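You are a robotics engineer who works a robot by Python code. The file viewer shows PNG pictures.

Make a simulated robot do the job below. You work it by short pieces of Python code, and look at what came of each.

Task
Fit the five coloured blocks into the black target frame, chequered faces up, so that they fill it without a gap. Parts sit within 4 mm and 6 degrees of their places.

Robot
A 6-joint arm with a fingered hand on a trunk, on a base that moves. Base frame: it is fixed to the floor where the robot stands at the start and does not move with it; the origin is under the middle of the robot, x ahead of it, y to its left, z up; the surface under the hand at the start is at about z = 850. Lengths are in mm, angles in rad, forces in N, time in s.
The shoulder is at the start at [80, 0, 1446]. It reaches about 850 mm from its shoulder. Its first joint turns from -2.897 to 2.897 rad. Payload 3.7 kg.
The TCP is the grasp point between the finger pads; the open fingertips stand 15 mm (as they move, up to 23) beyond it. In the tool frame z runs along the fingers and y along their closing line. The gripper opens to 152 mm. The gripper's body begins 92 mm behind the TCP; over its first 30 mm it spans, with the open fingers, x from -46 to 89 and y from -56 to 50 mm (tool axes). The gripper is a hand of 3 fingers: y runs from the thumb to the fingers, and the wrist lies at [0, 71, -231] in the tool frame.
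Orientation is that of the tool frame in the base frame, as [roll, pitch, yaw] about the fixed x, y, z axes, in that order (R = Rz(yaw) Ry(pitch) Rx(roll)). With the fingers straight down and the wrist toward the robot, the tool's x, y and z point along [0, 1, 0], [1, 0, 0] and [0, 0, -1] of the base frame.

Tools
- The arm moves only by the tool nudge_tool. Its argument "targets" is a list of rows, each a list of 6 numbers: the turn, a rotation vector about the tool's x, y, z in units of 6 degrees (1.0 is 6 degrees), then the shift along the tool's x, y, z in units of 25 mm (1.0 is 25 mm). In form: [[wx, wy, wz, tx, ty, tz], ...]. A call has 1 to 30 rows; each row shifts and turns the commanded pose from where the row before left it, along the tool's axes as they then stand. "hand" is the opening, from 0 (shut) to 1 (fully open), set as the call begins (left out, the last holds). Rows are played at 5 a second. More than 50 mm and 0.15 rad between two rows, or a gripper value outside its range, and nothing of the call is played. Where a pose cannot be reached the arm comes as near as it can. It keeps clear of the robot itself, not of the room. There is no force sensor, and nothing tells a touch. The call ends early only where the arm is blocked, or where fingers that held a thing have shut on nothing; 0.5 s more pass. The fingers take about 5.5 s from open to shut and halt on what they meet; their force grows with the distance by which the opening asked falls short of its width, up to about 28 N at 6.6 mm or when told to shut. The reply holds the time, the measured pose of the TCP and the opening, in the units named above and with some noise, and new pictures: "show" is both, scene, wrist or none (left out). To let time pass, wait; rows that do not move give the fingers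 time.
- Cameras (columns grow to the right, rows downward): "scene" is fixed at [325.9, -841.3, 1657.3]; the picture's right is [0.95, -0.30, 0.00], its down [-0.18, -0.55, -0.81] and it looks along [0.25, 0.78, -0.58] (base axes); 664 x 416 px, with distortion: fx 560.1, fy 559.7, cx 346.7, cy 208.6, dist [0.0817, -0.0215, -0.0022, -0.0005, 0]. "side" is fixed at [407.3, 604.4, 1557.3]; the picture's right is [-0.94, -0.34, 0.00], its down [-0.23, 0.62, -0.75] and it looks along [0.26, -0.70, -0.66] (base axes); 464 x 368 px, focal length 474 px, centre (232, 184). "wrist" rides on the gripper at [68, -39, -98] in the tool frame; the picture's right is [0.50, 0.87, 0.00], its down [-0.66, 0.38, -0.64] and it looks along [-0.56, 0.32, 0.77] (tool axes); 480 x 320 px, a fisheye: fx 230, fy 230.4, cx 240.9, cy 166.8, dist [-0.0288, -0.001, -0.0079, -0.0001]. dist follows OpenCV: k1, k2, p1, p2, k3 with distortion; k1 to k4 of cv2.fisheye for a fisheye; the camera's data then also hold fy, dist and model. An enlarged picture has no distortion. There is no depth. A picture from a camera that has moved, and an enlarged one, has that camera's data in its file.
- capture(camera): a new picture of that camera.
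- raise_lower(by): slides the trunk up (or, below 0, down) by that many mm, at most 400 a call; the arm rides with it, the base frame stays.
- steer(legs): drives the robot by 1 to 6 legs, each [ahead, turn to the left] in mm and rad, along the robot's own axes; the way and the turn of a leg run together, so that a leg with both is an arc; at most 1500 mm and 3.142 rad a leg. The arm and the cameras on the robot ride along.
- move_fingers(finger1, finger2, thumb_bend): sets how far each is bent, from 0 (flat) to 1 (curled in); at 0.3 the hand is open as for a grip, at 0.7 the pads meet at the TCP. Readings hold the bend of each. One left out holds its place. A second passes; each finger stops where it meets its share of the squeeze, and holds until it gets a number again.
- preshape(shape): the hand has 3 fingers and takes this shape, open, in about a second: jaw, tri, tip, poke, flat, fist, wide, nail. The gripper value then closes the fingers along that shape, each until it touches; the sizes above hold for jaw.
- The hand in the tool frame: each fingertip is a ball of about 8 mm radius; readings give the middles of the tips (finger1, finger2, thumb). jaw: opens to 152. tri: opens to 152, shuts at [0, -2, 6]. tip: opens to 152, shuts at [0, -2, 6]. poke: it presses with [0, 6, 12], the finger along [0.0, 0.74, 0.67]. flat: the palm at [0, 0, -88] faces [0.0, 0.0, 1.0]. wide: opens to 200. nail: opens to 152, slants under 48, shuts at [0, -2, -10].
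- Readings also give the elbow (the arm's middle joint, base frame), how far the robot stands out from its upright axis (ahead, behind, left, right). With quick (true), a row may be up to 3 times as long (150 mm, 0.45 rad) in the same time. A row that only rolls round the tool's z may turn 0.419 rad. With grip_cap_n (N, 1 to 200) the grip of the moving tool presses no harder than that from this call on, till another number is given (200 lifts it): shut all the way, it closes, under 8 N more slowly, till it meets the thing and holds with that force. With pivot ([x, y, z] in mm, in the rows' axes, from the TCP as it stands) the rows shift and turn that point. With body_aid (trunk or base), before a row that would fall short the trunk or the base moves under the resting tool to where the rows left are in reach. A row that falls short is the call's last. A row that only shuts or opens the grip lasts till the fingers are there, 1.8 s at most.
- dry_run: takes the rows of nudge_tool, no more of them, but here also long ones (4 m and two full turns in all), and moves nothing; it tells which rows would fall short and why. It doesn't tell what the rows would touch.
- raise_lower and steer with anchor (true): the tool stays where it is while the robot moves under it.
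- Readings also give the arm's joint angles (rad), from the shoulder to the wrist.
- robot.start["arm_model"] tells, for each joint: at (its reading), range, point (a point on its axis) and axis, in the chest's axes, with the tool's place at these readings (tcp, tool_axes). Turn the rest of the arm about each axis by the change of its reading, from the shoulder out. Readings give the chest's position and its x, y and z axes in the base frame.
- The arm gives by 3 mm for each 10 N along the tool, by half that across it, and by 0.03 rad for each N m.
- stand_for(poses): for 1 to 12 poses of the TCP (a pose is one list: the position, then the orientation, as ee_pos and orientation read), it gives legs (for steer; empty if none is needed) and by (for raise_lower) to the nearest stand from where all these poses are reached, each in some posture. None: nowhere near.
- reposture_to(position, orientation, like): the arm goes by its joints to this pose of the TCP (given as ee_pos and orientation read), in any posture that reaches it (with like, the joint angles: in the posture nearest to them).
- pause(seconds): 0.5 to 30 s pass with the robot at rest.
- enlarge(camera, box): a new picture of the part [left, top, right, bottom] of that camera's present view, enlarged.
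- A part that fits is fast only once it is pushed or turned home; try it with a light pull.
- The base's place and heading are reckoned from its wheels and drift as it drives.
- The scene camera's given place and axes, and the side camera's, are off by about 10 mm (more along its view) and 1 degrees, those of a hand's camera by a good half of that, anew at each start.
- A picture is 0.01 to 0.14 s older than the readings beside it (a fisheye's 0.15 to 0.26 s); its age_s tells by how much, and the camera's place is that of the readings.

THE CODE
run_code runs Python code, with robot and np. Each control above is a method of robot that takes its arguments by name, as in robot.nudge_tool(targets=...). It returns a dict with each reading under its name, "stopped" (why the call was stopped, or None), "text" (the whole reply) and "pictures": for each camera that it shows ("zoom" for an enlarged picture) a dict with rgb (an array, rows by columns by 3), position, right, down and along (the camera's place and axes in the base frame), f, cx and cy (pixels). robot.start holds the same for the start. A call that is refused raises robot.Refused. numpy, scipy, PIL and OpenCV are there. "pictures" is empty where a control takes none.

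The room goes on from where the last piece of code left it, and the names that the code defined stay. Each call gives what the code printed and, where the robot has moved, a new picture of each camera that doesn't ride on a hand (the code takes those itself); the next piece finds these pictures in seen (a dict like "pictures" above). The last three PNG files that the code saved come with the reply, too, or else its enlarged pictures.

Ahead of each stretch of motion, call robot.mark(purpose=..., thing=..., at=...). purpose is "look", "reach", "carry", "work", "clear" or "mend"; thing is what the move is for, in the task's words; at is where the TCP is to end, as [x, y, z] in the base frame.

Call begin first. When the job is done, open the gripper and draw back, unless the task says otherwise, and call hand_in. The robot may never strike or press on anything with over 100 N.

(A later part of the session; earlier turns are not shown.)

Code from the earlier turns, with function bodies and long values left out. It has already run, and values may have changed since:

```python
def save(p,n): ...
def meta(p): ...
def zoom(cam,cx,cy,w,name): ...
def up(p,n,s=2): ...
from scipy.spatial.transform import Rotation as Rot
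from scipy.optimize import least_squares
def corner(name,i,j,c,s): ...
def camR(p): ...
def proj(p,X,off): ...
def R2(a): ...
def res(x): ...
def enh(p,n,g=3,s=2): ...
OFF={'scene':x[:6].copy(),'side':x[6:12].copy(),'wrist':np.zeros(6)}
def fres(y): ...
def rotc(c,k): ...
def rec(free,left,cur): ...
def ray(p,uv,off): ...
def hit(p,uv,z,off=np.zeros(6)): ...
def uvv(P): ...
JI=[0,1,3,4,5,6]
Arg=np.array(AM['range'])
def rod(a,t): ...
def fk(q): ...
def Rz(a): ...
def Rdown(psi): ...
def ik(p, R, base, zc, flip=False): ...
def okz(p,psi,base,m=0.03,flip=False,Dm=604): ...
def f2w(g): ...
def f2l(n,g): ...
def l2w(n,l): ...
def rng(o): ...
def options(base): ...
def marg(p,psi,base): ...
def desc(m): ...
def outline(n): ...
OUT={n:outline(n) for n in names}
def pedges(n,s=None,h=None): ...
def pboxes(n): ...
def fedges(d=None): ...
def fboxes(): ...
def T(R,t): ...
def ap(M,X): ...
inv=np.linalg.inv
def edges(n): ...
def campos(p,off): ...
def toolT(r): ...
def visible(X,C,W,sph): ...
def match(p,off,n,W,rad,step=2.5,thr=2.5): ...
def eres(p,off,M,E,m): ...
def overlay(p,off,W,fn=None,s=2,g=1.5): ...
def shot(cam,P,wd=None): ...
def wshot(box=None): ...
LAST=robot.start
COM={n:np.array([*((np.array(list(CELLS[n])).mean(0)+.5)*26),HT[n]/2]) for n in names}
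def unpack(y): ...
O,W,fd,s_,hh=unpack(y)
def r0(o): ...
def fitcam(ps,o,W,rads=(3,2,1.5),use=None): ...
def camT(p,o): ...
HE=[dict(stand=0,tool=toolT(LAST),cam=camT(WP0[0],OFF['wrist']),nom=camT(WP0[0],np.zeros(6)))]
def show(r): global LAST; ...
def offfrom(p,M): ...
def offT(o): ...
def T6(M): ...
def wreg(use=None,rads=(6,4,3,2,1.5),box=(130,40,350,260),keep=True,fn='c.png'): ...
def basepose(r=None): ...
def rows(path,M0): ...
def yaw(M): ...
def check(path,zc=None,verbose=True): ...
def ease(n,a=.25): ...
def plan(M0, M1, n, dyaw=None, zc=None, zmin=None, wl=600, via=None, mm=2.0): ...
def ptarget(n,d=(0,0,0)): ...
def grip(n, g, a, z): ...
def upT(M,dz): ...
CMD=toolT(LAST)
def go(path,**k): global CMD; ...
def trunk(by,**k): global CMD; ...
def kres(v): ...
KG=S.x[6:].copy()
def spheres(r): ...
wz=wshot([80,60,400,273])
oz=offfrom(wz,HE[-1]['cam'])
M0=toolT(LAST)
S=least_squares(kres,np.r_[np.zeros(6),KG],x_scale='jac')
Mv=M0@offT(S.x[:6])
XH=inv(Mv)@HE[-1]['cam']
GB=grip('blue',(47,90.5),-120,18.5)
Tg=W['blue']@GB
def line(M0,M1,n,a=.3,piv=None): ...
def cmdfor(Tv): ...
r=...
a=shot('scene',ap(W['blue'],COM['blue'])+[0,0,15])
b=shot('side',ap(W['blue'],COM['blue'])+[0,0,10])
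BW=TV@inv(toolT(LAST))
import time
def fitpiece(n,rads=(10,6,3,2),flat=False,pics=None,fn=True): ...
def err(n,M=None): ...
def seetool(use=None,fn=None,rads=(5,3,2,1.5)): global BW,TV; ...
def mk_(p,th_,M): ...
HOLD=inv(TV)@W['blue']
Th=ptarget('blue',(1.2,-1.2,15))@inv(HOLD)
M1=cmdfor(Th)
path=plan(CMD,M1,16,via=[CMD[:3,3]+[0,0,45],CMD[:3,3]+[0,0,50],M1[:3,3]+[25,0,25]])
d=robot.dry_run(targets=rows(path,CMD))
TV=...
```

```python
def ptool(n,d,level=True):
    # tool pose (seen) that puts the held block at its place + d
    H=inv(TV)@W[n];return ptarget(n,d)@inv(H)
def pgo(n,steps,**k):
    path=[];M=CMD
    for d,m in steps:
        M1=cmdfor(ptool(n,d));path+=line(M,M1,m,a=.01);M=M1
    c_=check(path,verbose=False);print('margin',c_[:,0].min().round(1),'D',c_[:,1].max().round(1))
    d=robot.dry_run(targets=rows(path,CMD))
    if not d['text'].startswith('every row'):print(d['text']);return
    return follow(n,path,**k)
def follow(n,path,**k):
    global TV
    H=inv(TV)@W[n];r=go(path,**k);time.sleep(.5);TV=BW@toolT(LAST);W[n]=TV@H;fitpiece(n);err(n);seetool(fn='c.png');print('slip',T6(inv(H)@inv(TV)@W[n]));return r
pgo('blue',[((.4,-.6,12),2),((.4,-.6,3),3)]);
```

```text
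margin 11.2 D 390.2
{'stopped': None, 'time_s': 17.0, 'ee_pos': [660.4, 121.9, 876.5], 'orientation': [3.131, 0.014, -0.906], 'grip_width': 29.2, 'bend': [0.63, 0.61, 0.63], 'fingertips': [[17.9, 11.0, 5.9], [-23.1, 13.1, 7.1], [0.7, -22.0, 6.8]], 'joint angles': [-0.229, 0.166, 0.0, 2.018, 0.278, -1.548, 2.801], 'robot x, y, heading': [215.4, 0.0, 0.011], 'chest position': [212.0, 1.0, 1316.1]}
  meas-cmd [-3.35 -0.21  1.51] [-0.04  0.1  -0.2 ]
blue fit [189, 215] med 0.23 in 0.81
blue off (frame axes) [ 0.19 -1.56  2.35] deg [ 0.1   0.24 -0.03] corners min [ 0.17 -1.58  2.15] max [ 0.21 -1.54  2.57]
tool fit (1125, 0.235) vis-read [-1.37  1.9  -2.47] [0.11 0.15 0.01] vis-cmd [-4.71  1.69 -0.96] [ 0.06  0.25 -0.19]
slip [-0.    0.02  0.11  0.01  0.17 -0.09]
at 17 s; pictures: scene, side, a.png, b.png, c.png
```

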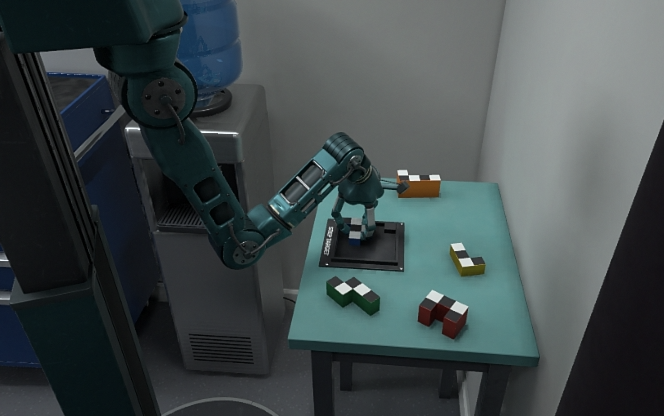

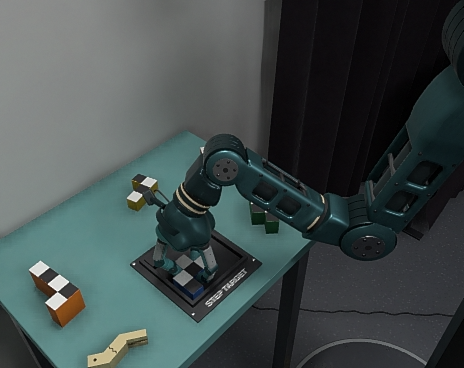

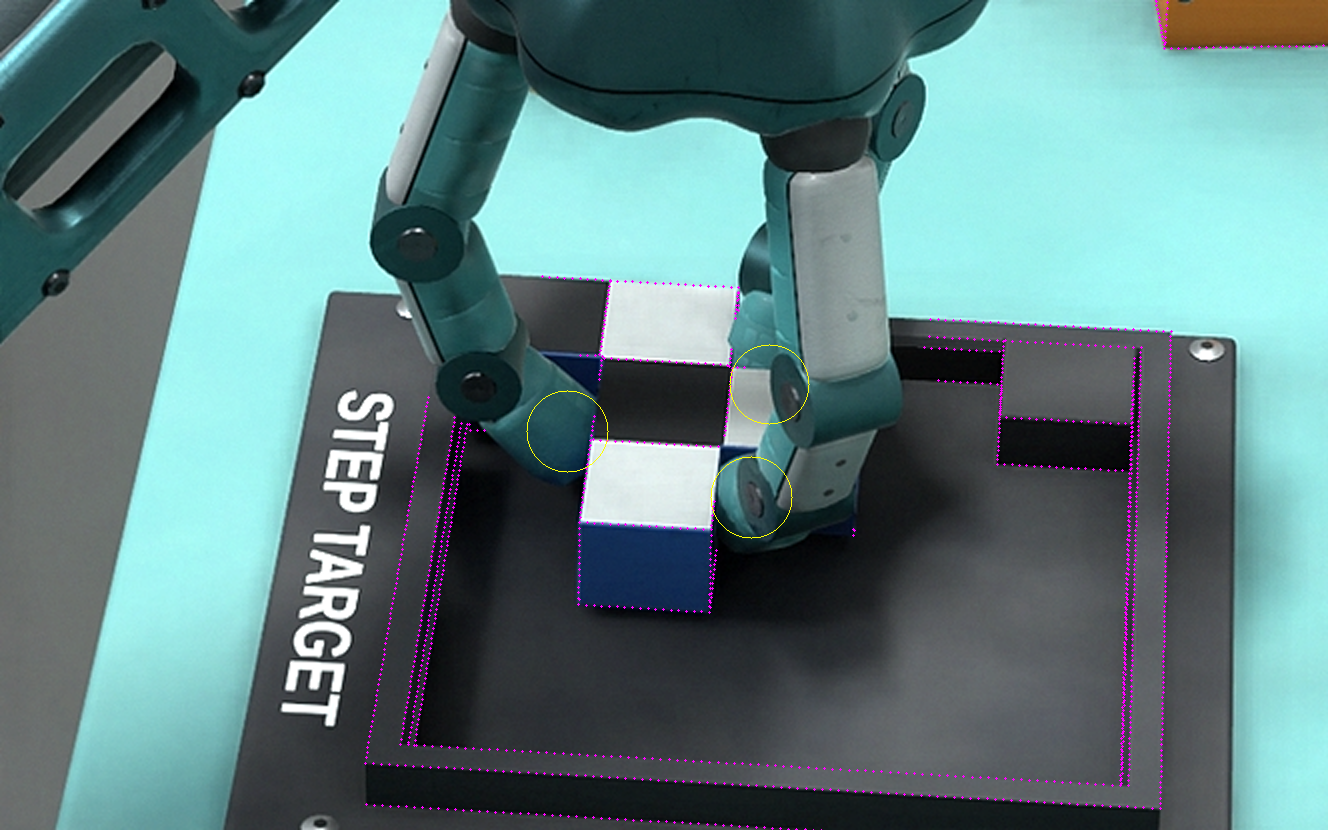

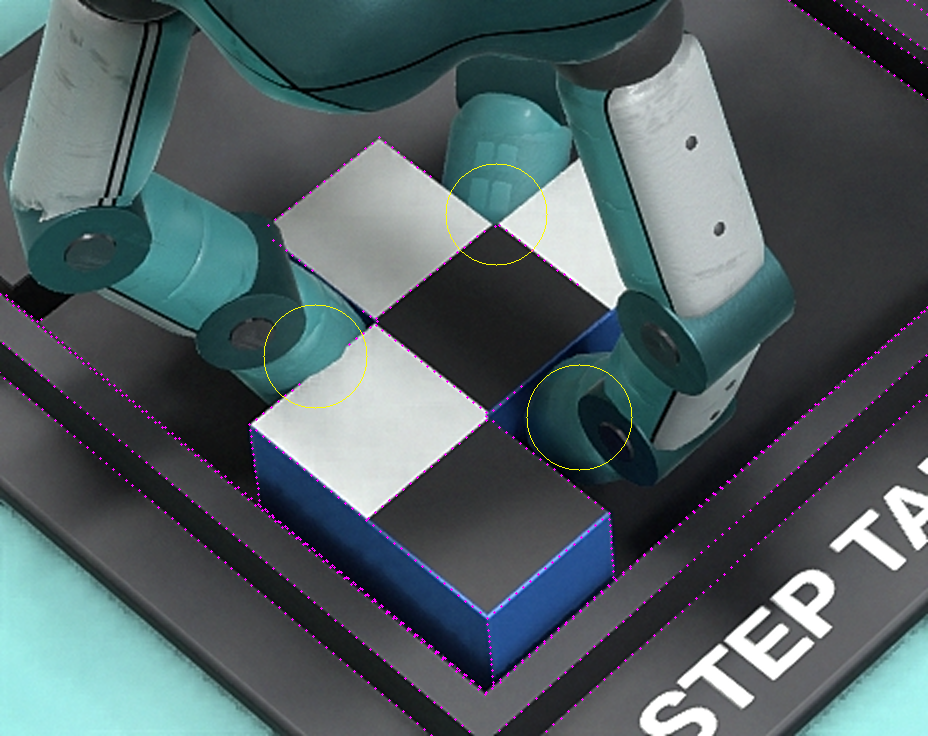

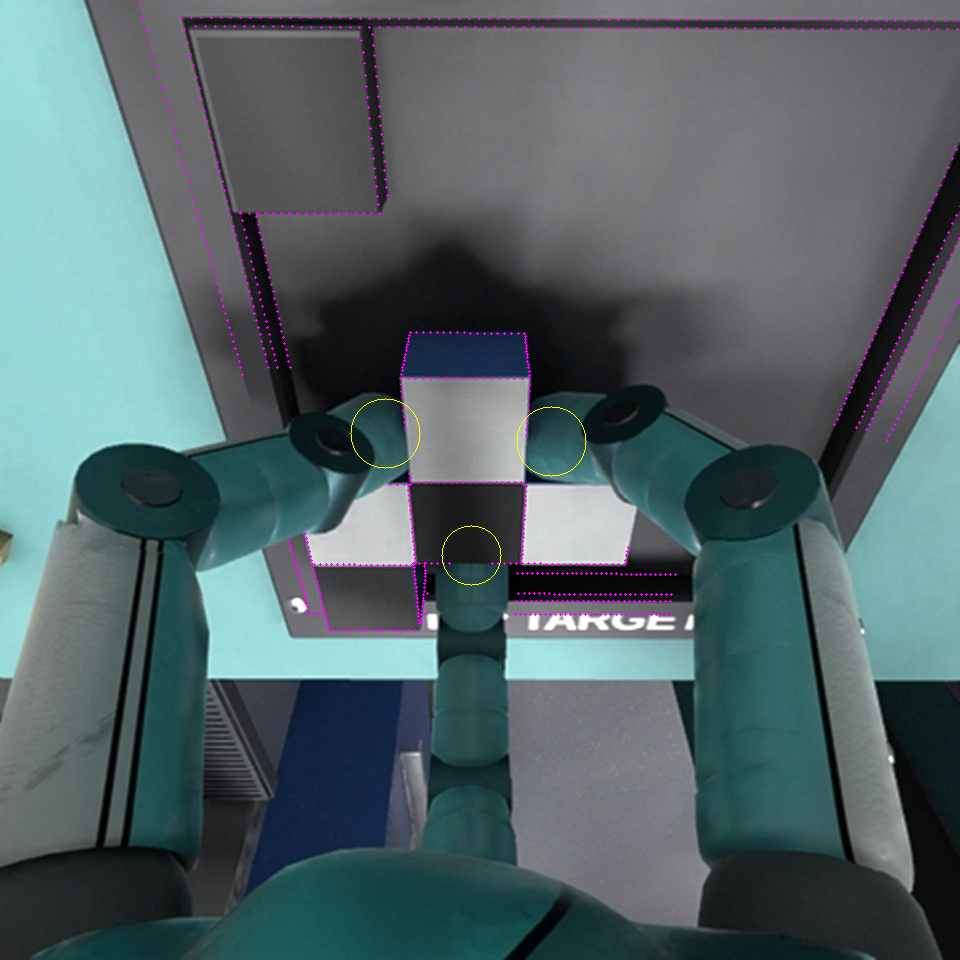

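```python
pgo('blue',[((-.1,.3,1.2),1),((-.1,.3,-.1),1)]);
```

```text
margin 11.8 D 391.6
{'stopped': None, 'time_s': 17.9, 'ee_pos': [662.2, 124.1, 873.5], 'orientation': [3.135, 0.008, -0.901], 'grip_width': 29.4, 'bend': [0.64, 0.61, 0.63], 'fingertips': [[17.9, 11.0, 5.9], [-23.5, 13.0, 5.2], [0.7, -22.0, 6.8]], 'joint angles': [-0.236, 0.161, 0.0, 2.012, 0.271, -1.527, 2.8], 'robot x, y, heading': [215.4, 0.0, 0.011], 'chest position': [211.7, 1.1, 1316.2]}
  meas-cmd [-1.94  0.1   0.92] [ 0.02 -0.11  0.05]
blue fit [192, 187] med 0.23 in 0.85
blue off (frame axes) [0.55 0.54 0.1 ] deg [ 0.05 -0.03 -0.07] corners min [0.5  0.49 0.06] max [0.59 0.58 0.13]
tool fit (1104, 0.235) vis-read [-2.29  1.64 -2.01] [ 0.15 -0.05 -0.27] vis-cmd [-4.23  1.74 -1.09] [ 0.17 -0.16 -0.22]
slip [ 0.09 -0.05  0.72 -0.2   0.3  -0.04]
at 18 s; pictures: scene, side, a.png, b.png, c.png
```

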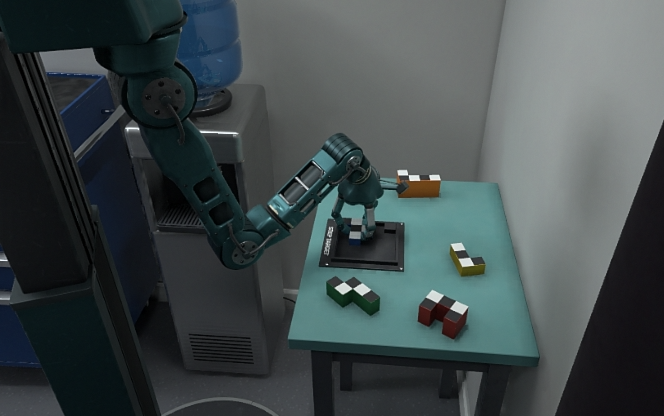

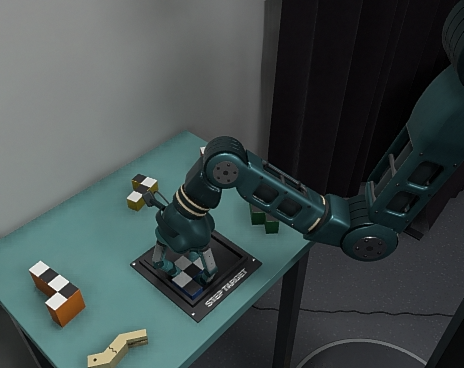

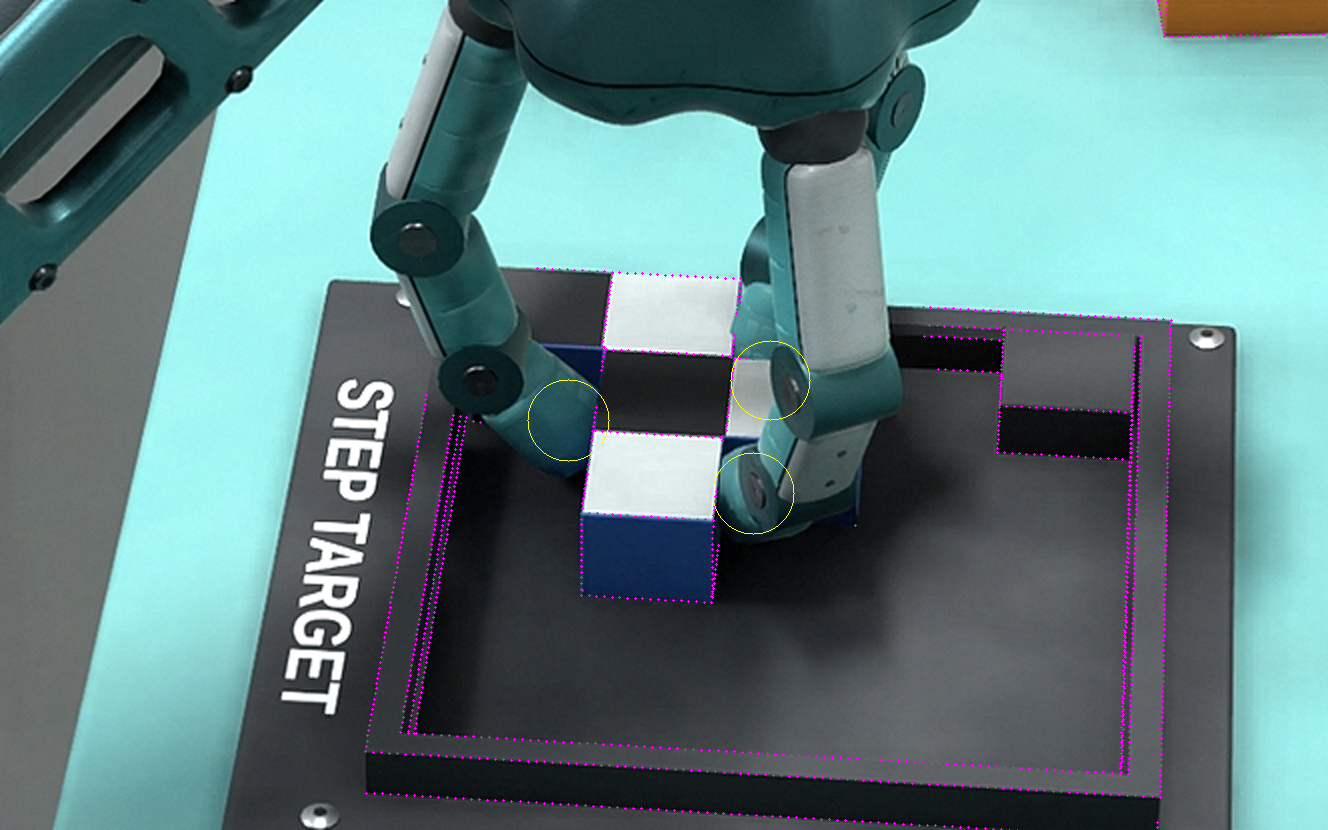

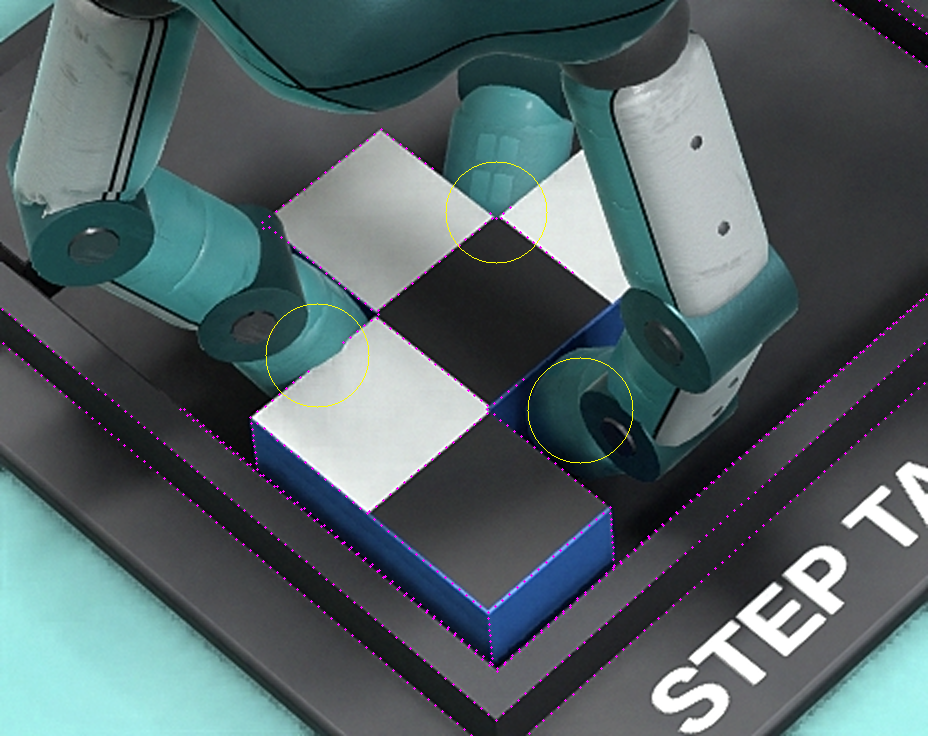

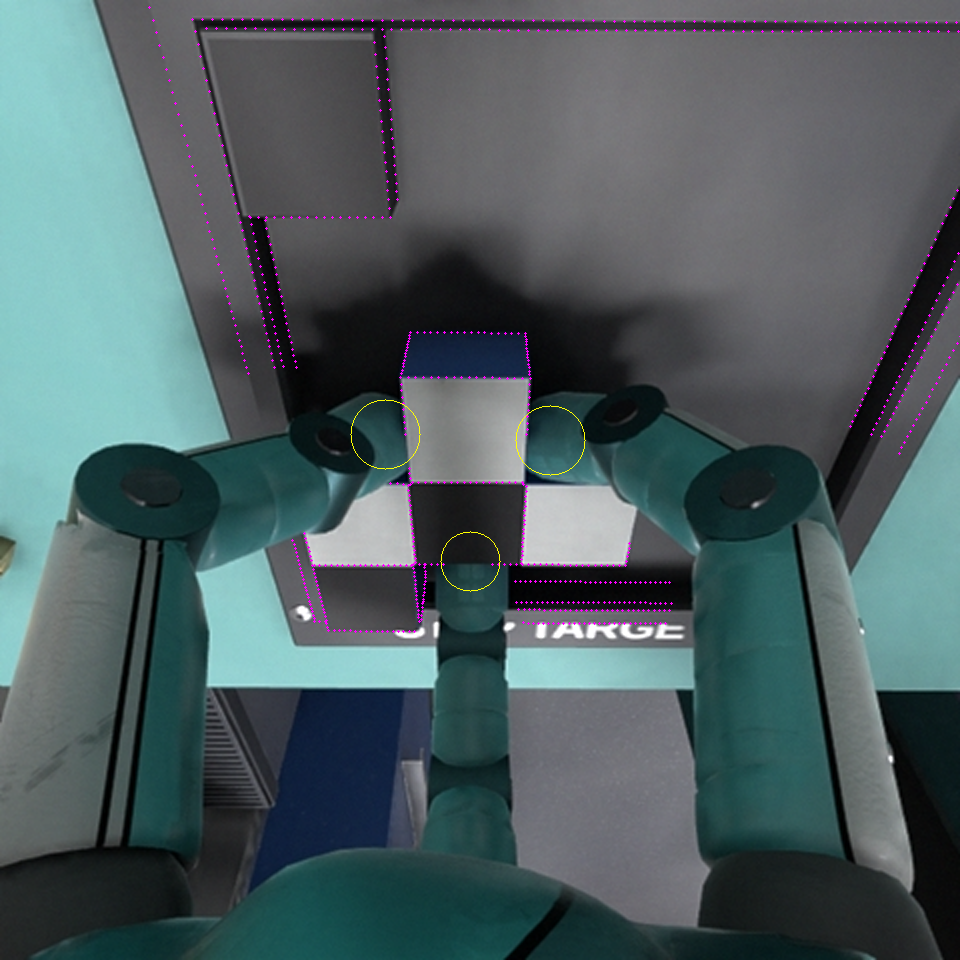

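```python
mk_('clear','blue block',upT(TV,25))
r=go([CMD],hand=50/152)
fitpiece('blue',(4,3,2));err('blue')
GY=grip('yellow',(0,45),-60,27.5);Tg=W['yellow']@GY
M1=upT(cmdfor(Tg),23);up1=line(CMD,upT(CMD,20),3,a=.01)
path=up1+plan(up1[-1],M1,17,via=[up1[-1][:3,3]+[0,0,20],M1[:3,3]+[-20,20,8]],zmin=lambda s,p:897,mm=1);check(path+line(M1,upT(M1,-23),2));print(np.abs(rows(path,CMD)).max(0));print(robot.dry_run(targets=rows(path+line(M1,upT(M1,-23),2),CMD))['text'])
```

```text
{'stopped': None, 'time_s': 19.0, 'ee_pos': [662.1, 124.2, 873.4], 'orientation': [3.135, 0.008, -0.901], 'grip_width': 49.6, 'bend': [0.57, 0.56, 0.57], 'fingertips': [[27.9, 15.8, 5.5], [-30.3, 17.2, 6.0], [0.4, -33.2, 5.8]], 'joint angles': [-0.237, 0.161, 0.0, 2.012, 0.271, -1.529, 2.801], 'robot x, y, heading': [215.4, 0.0, 0.011], 'chest position': [211.9, 1.0, 1316.1]}
  meas-cmd [-2.04  0.2   0.82] [ 0.02 -0.11  0.05]
blue fit [249, 224] med 0.23 in 0.8
blue off (frame axes) [0.22 0.57 0.09] deg [ 0.04 -0.14 -0.04] corners min [0.19 0.54 0.  ] max [0.24 0.59 0.19]
[664. 124. 879.] -142 lean 0.7 [-0.23  0.18  2.01  0.27 -1.55  2.8 ] 388 11.5
[664. 124. 886.] -142 lean 0.7 [-0.23  0.19  2.03  0.27 -1.57  2.81] 385 11.1
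[664. 124. 893.] -142 lean 0.7 [-0.23  0.2   2.04  0.27 -1.6   2.82] 381 10.7
[665. 124. 897.] -141 lean 0.7 [-0.23  0.21  2.05  0.28 -1.62  2.81] 380 11.1
[666. 124. 909.] -139 lean 0.7 [-0.22  0.23  2.06  0.31 -1.67  2.79] 376 12.2
[670. 122. 928.] -136 lean 0.6 [-0.2   0.28  2.08  0.36 -1.74  2.75] 372 14.2
[678. 116. 951.] -131 lean 0.6 [-0.17  0.35  2.08  0.44 -1.83  2.71] 373 9.9
[691. 105. 969.] -125 lean 0.5 [-0.12  0.42  2.04  0.53 -1.91  2.63] 381 5.7
[707.  91. 976.] -119 lean 0.4 [-0.06  0.48  1.97  0.62 -1.94  2.53] 398 3.6
[724.  75. 974.] -113 lean 0.4 [-0.01  0.52  1.86  0.69 -1.96  2.41] 421 2.7
[743.  57. 966.] -108 lean 0.3 [ 0.04  0.57  1.73  0.73 -1.97  2.26] 448 2.3
[763.  38. 957.] -102 lean 0.2 [ 0.08  0.62  1.58  0.76 -1.97  2.1 ] 477 2.0
[782.  19. 948.] -96 lean 0.2 [ 0.12  0.69  1.42  0.78 -1.98  1.93] 505 1.5
[798.   0. 940.] -90 lean 0.1 [ 0.15  0.76  1.25  0.77 -1.99  1.76] 532 1.1
[812. -17. 932.] -84 lean 0.1 [ 0.18  0.83  1.07  0.74 -1.99  1.59] 556 1.0
[821. -32. 923.] -78 lean 0.1 [ 0.19  0.9   0.88  0.7  -1.98  1.41] 577 1.6
[826. -42. 914.] -74 lean 0.2 [ 0.21  0.97  0.71  0.66 -1.96  1.26] 590 2.8
[827. -47. 907.] -70 lean 0.2 [ 0.21  1.01  0.58  0.62 -1.93  1.15] 598 4.3
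[827. -50. 902.] -68 lean 0.2 [ 0.21  1.04  0.5   0.6  -1.91  1.08] 602 5.6
[827. -51. 901.] -68 lean 0.2 [ 0.21  1.06  0.47  0.59 -1.9   1.06] 603 6.1
[827. -51. 889.] -68 lean 0.2 [ 0.21  1.1   0.32  0.58 -1.81  1.  ] 607 11.1
[827. -51. 878.] -68 lean 0.2 [ 0.21  1.12  0.24  0.57 -1.76  0.97] 611 14.2
[0.01 0.01 0.97 0.99 0.68 0.91]
every row is in reach
fingertips at the last pose, as now bent (base frame): [[856.0, -55.0, 873.0], [803.0, -78.0, 873.0], [812.0, -21.0, 873.0]]
at 19 s; pictures: scene, side, a.png, b.png
```

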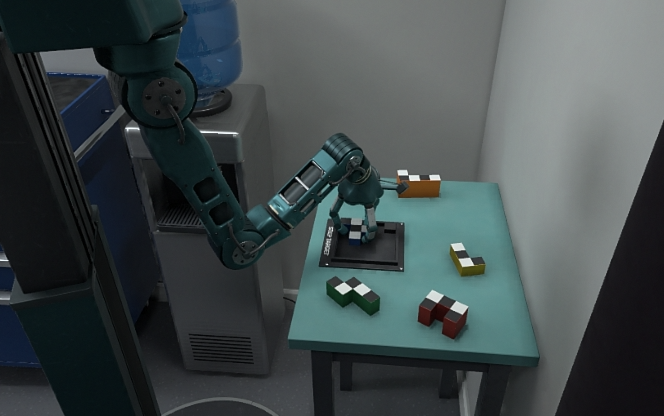

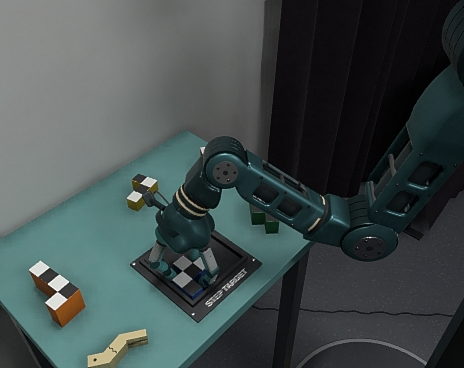

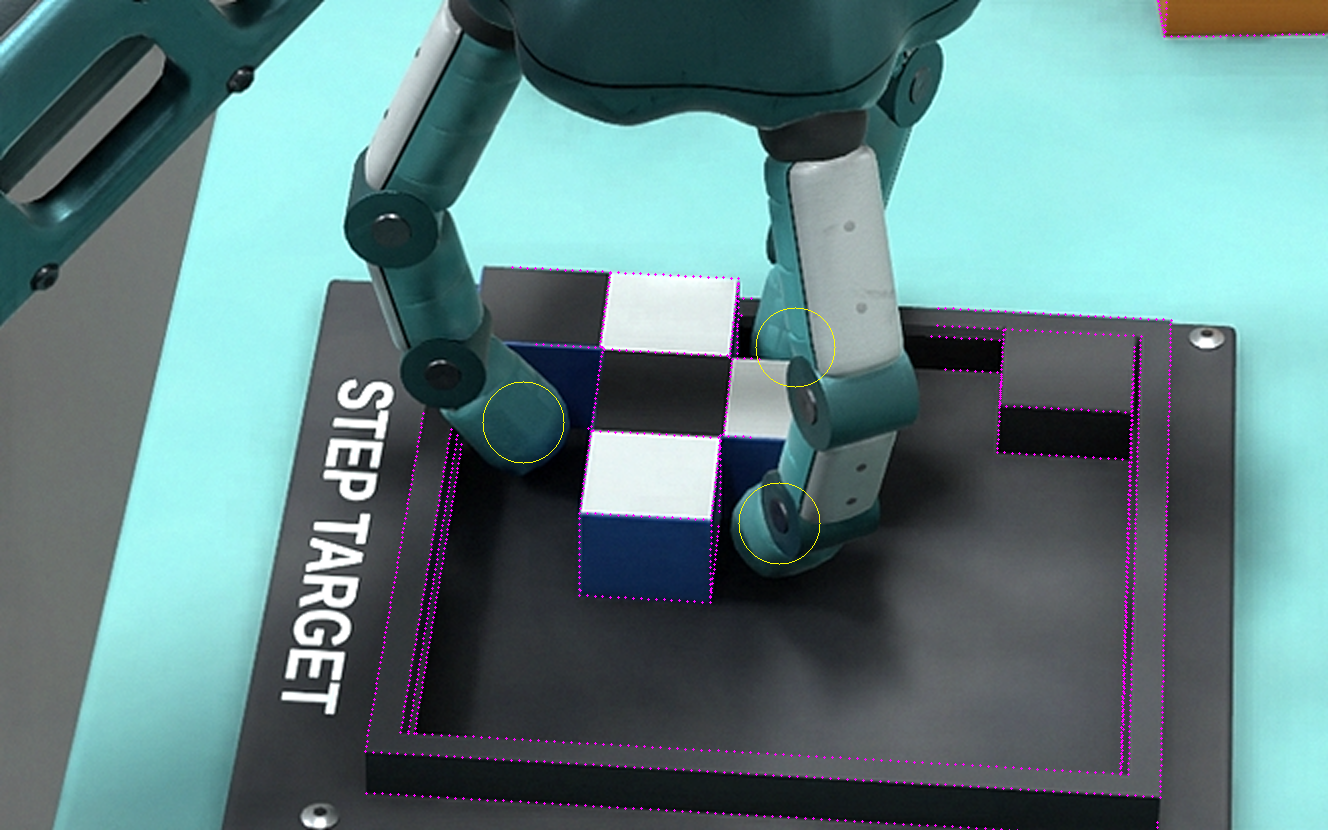

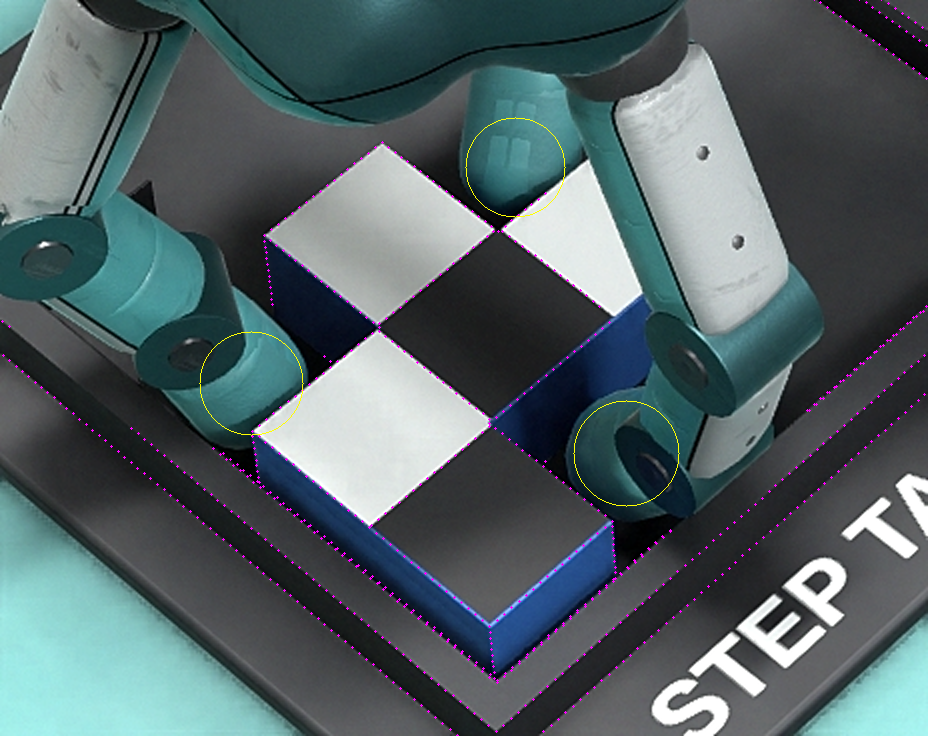

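```python
from math import comb
def plan(M0,M1,n,dyaw=None,zc=None,zmin=None,wl=600,via=None,mm=2.,wy=60,K=3):
    zc=zc or LAST['chest position'][2];b=basepose();y0=yaw(M0)
    d=(yaw(M1)-y0+np.pi)%(2*np.pi)-np.pi
    if dyaw is not None:d+=2*np.pi*round((dyaw-d)/(2*np.pi))
    def vec(M,yy):return np.r_[M[:3,3],yy,Rot.from_matrix(M[:3,:3]@Rdown(yy).T).as_rotvec()]
    def mk(v):return T(Rot.from_rotvec(v[4:7]).as_matrix()@Rdown(v[3]),v[:3])
    v0,v1=vec(M0,y0),vec(M1,y0+d);s=ease(n);V0=v0+np.outer(s,v1-v0)
    if via is not None:
        C=np.array([v0[:3],*via,v1[:3]]);k=len(C)-1;V0[:,:3]=sum(np.outer(comb(k,i)*s**i*(1-s)**(k-i),C[i]) for i in range(k+1))
    B=np.sin(np.pi*np.outer(s,np.arange(1,K+1)))
    def Vs(a):V=V0.copy();V[:,:6]+=B@(a.reshape(K,6)*[1,1,.5,1/wy,1/wl,1/wl]);return V
    def f(a):
        r=list((a.reshape(K,6)*np.arange(1,K+1)[:,None]**1.5).ravel()*.02);V=Vs(a);dV=np.diff(np.vstack([v0,V]),axis=0)
        r+=list(1000*np.maximum(0,np.linalg.norm(dV[:,3:6],axis=1)-.14))
        for si,v in zip(s[:-1],V[:-1]):
            M=mk(v);Q,D=ik(M[:3,3],M[:3,:3],b,zc);m=np.degrees(np.minimum(Q-Arg[JI,0],Arg[JI,1]-Q)[0,[0,1,3,4,5]].min());e=min(1,8*si,8*(1-si))
            r+=[3*max(0,mm*e-m),2*max(0,D[0]-(604-2*e)),2*max(0,zmin(si,v[:3])-v[2]) if zmin else 0]
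        return np.array(r)
    a=least_squares(f,np.zeros(K*6),max_nfev=60).x;return [mk(v) for v in Vs(a)]
def okrows(path,M0=None):
    rw=np.array(rows(path,CMD if M0 is None else M0));a=np.linalg.norm(rw[:,:3],axis=1).max()*np.radians(6);l=np.linalg.norm(rw[:,3:],axis=1).max()*25;t=robot.dry_run(targets=rw.tolist())['text'];print(round(a,3),round(l,1),t.split('\nfingertips')[0]);return t.startswith('every row') and a<.15 and l<50
path=plan(up1[-1],M1,16,via=[up1[-1][:3,3]+[0,0,20],M1[:3,3]+[-20,20,8]],zmin=lambda s,p:895,mm=1.5);c_=check(path)
if okrows(up1+path) and c_[:,0].min()>0 and max(M[2,3] for M in path)<945:
    go(up1);mk_('reach','yellow block',Tg);go(path,hand=118/152);time.sleep(.5)
    seetool(fn='c.png');print('to go',Tg[:3,3]-TV[:3,3],T6(Tg@inv(TV))[3:]);fitpiece('blue',(4,3,2));err('blue')
```

```text
[664. 124. 895.] -141 lean 0.7 [-0.23  0.2   2.04  0.28 -1.61  2.81] 380 11.2
[665. 123. 901.] -139 lean 0.7 [-0.22  0.22  2.05  0.31 -1.64  2.78] 379 12.9
[668. 120. 910.] -135 lean 0.6 [-0.2   0.24  2.05  0.36 -1.69  2.73] 378 15.7
[675. 113. 921.] -130 lean 0.6 [-0.16  0.29  2.04  0.44 -1.75  2.65] 382 15.0
[688. 100. 929.] -125 lean 0.5 [-0.1   0.34  1.99  0.52 -1.8   2.55] 392 11.8
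[703.  83. 932.] -119 lean 0.4 [-0.04  0.39  1.92  0.6  -1.84  2.43] 409 9.4
[721.  65. 932.] -113 lean 0.4 [ 0.01  0.44  1.82  0.67 -1.88  2.3 ] 431 7.5
[740.  44. 929.] -107 lean 0.3 [ 0.07  0.51  1.69  0.72 -1.91  2.16] 457 5.8
[759.  24. 926.] -101 lean 0.2 [ 0.11  0.58  1.55  0.75 -1.93  2.01] 484 4.2
[778.   4. 923.] -95 lean 0.2 [ 0.15  0.65  1.38  0.76 -1.96  1.85] 512 2.8
[795. -15. 919.] -89 lean 0.1 [ 0.18  0.74  1.2   0.75 -1.98  1.67] 539 1.8
[809. -31. 914.] -82 lean 0.1 [ 0.2   0.83  1.    0.72 -1.98  1.49] 564 1.5
[819. -42. 909.] -76 lean 0.2 [ 0.21  0.92  0.8   0.68 -1.97  1.31] 583 2.2
[825. -48. 904.] -71 lean 0.2 [ 0.21  0.99  0.64  0.63 -1.94  1.18] 595 3.7
[827. -50. 902.] -68 lean 0.2 [ 0.21  1.04  0.52  0.6  -1.91  1.09] 601 5.3
[827. -51. 901.] -68 lean 0.2 [ 0.21  1.06  0.47  0.59 -1.9   1.06] 603 6.1
0.118 28.5 every row is in reach
{'stopped': None, 'time_s': 20.0, 'ee_pos': [662.0, 124.1, 893.5], 'orientation': [3.135, 0.008, -0.901], 'grip_width': 49.6, 'bend': [0.57, 0.57, 0.57], 'fingertips': [[29.7, 16.8, 5.9], [-29.5, 17.4, 5.6], [0.4, -33.2, 5.8]], 'joint angles': [-0.236, 0.19, 0.0, 2.058, 0.271, -1.6, 2.819], 'robot x, y, heading': [215.4, 0.0, 0.011], 'chest position': [212.0, 1.0, 1316.1]}
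  meas-cmd [-2.14  0.1   0.92] [ 0.02 -0.11  0.05]
{'stopped': None, 'time_s': 23.5, 'ee_pos': [825.0, -51.6, 901.5], 'orientation': [3.138, 0.003, 0.386], 'grip_width': 118.2, 'bend': [0.39, 0.39, 0.39], 'fingertips': [[58.1, 33.4, 6.5], [-57.8, 33.4, 6.3], [-0.5, -66.8, 6.3]], 'joint angles': [0.213, 1.014, 0.0, 0.569, 0.604, -1.946, 1.101], 'robot x, y, heading': [215.4, 0.0, 0.011], 'chest position': [212.0, 0.9, 1316.1]}
  meas-cmd [-2.38 -0.81  0.79] [-0.06  0.2  -0.33]
tool fit (1231, 0.26) vis-read [-3.1   1.19 -0.08] [ 0.13 -0.24 -0.63] vis-cmd [-5.48  0.38  0.71] [ 0.08 -0.04 -0.96]
to go [  1.25   1.36 -24.8 ] [0.12 0.16 0.75]
blue fit [385, 310] med 0.22 in 0.87
blue off (frame axes) [0.24 0.57 0.02] deg [ 0.09 -0.26  0.03] corners min [ 0.22  0.54 -0.15] max [0.26 0.59 0.2 ]
at 24 s; pictures: scene, side, c.png, a.png, b.png
```

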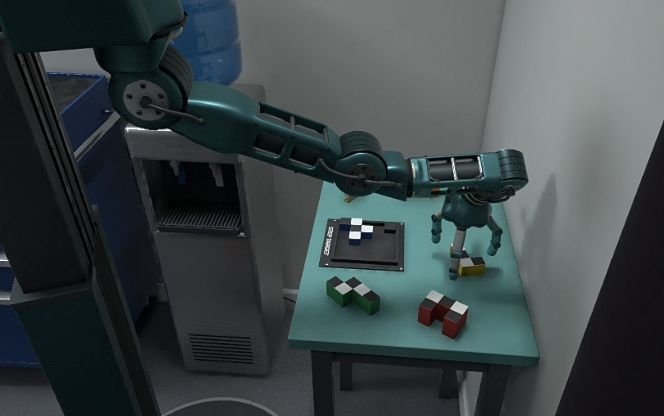

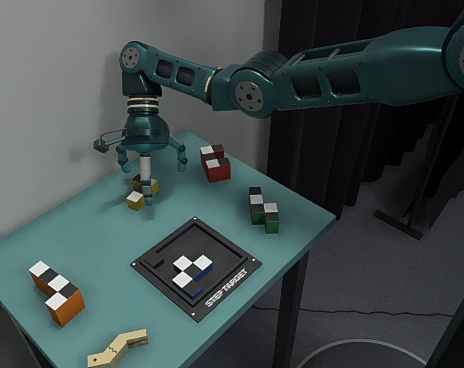

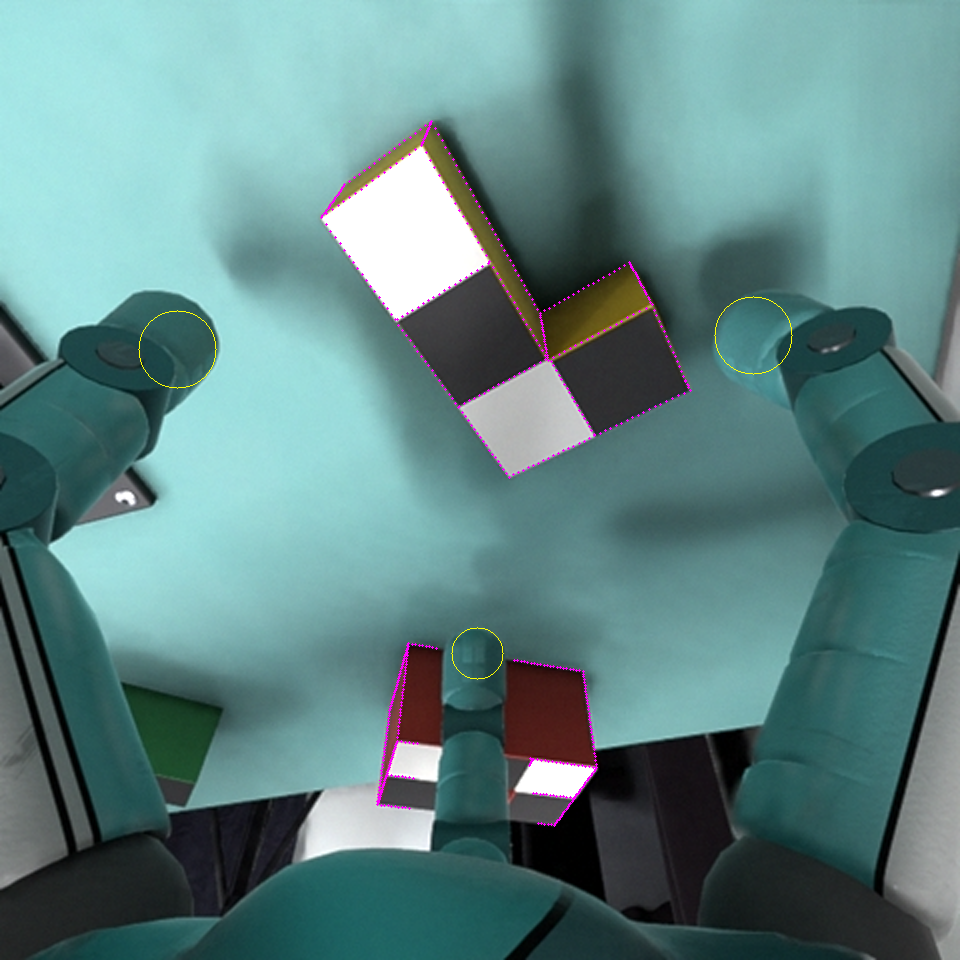

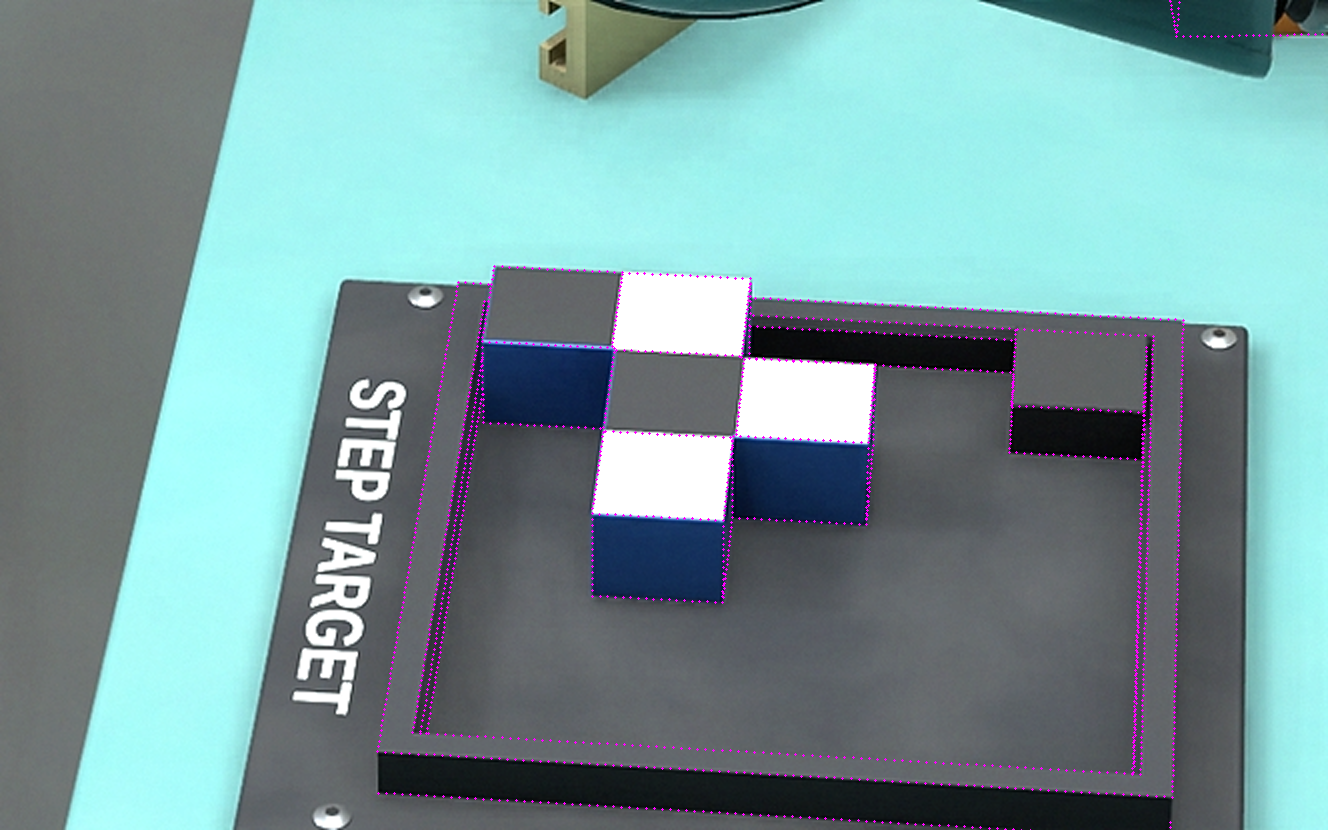

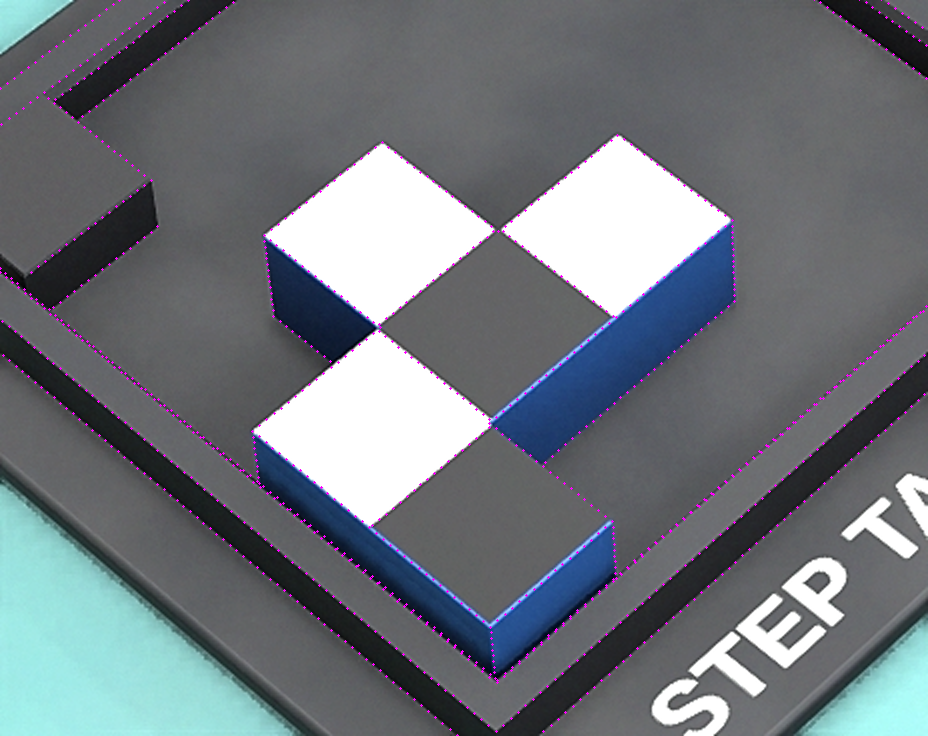

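```python
seetool();print('to go',Tg[:3,3]-TV[:3,3],T6(Tg@inv(TV))[3:]);r=robot.capture(camera='wrist');print(r['text'],r['taken'],meta(r['pictures']['wrist']))
print(ap(GY,LAST['fingertips']),GY[:3,3])
```

```text
tool fit (1229, 0.26) vis-read [-3.11  1.19 -0.05] [ 0.14 -0.25 -0.63] vis-cmd [-5.49  0.38  0.74] [ 0.08 -0.05 -0.96]
to go [  1.26   1.36 -24.83] [0.12 0.17 0.75]
taken  {'position': array([ 871.2,   11.5, 1001.6]), 'right': array([ 0.79, -0.61,  0.  ]), 'down': array([-0.47, -0.6 ,  0.65]), 'along': array([-0.39, -0.51, -0.76]), 'f': 230.0, 'cx': 240.9, 'cy': 166.8, 'fy': 230.4, 'dist': array([-0.03, -0.  , -0.01, -0.  ]), 'model': 'fisheye', 'age_s': 0.203}
[[ 67.02  19.12  21.  ]
 [-33.36 -38.83  21.2 ]
 [-33.83  76.6   21.2 ]] [ 0.  19.  27.5]
at 24 s; pictures: 108_zoom.png
```

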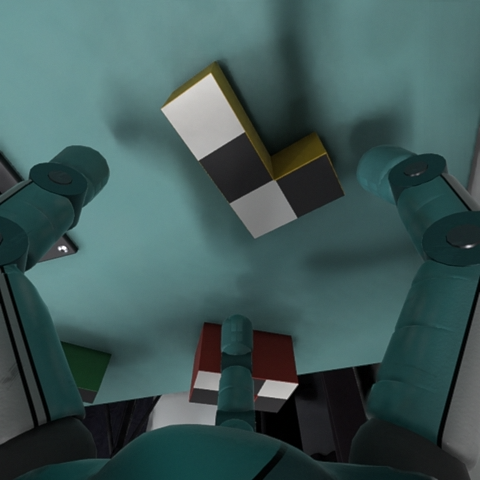

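```python
def bend(r): return float(0.3+(84.2-r)/190.5)
M1=cmdfor(Tg);M1[:3,:3]=Rz(np.radians(-.4))@M1[:3,:3];M1[:3,3]+=[-.3,.3,.8]
path=line(CMD,M1,5)+[M1]
if okrows(path):
    go(path);seetool();print('to go',Tg[:3,3]-TV[:3,3],T6(Tg@inv(TV))[3:]);print('tcp in piece',(inv(W['yellow'])@TV)[:3,3])
    if np.abs(Tg[:3,3]-TV[:3,3]).max()<1.6:
        r=robot.move_fingers(finger1=bend(60),finger2=bend(15),thumb_bend=bend(15));show(r)
        fitpiece('yellow',(6,3,2));seetool(fn='c.png');print(ap(inv(W['yellow'])@TV,LAST['fingertips']))
```

```text
0.002 6.6 every row is in reach
{'stopped': None, 'time_s': 24.9, 'ee_pos': [824.1, -48.8, 879.6], 'orientation': [3.135, 0.002, 0.396], 'grip_width': 118.2, 'bend': [0.39, 0.39, 0.39], 'fingertips': [[58.1, 33.4, 6.5], [-57.8, 33.4, 6.3], [-0.5, -66.8, 6.3]], 'joint angles': [0.208, 1.121, 0.0, 0.236, 0.567, -1.759, 0.969], 'robot x, y, heading': [215.4, 0.0, 0.011], 'chest position': [211.9, 1.0, 1316.2]}
  meas-cmd [-4.24  0.33  2.92] [-0.31 -0.09 -0.1 ]
tool fit (1029, 0.246) vis-read [-1.52  1.   -3.03] [-0.    0.14 -0.16] vis-cmd [-5.75  1.33 -0.11] [-0.32  0.05 -0.26]
to go [ 0.57 -1.25  0.05] [ 0.4 -0.1 -0.3]
tcp in piece [-0.73 20.16 27.45]
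{'stopped': None, 'time_s': 26.2, 'ee_pos': [823.9, -48.9, 879.4], 'orientation': [3.137, 0.001, 0.396], 'grip_width': 62.8, 'bend': [0.42, 0.53, 0.63], 'fingertips': [[53.5, 32.6, 5.7], [-34.2, 18.8, 9.6], [0.0, -25.1, 8.1]], 'joint angles': [0.208, 1.121, 0.0, 0.237, 0.567, -1.759, 0.969], 'robot x, y, heading': [215.4, 0.0, 0.011], 'chest position': [211.9, 1.0, 1316.3]}
yellow fit [153, 206] med 0.25 in 0.97
tool fit (1082, 0.253) vis-read [-1.21  1.03 -2.94] [-0.15  0.09 -0.16] vis-cmd [-5.65  1.26 -0.22] [-0.33 -0.   -0.27]
[[ 62.11  18.97  21.43]
 [-20.54 -13.48  17.97]
 [-13.22  41.69  19.12]]
at 26 s; pictures: scene, side, a.png, b.png, c.png
```

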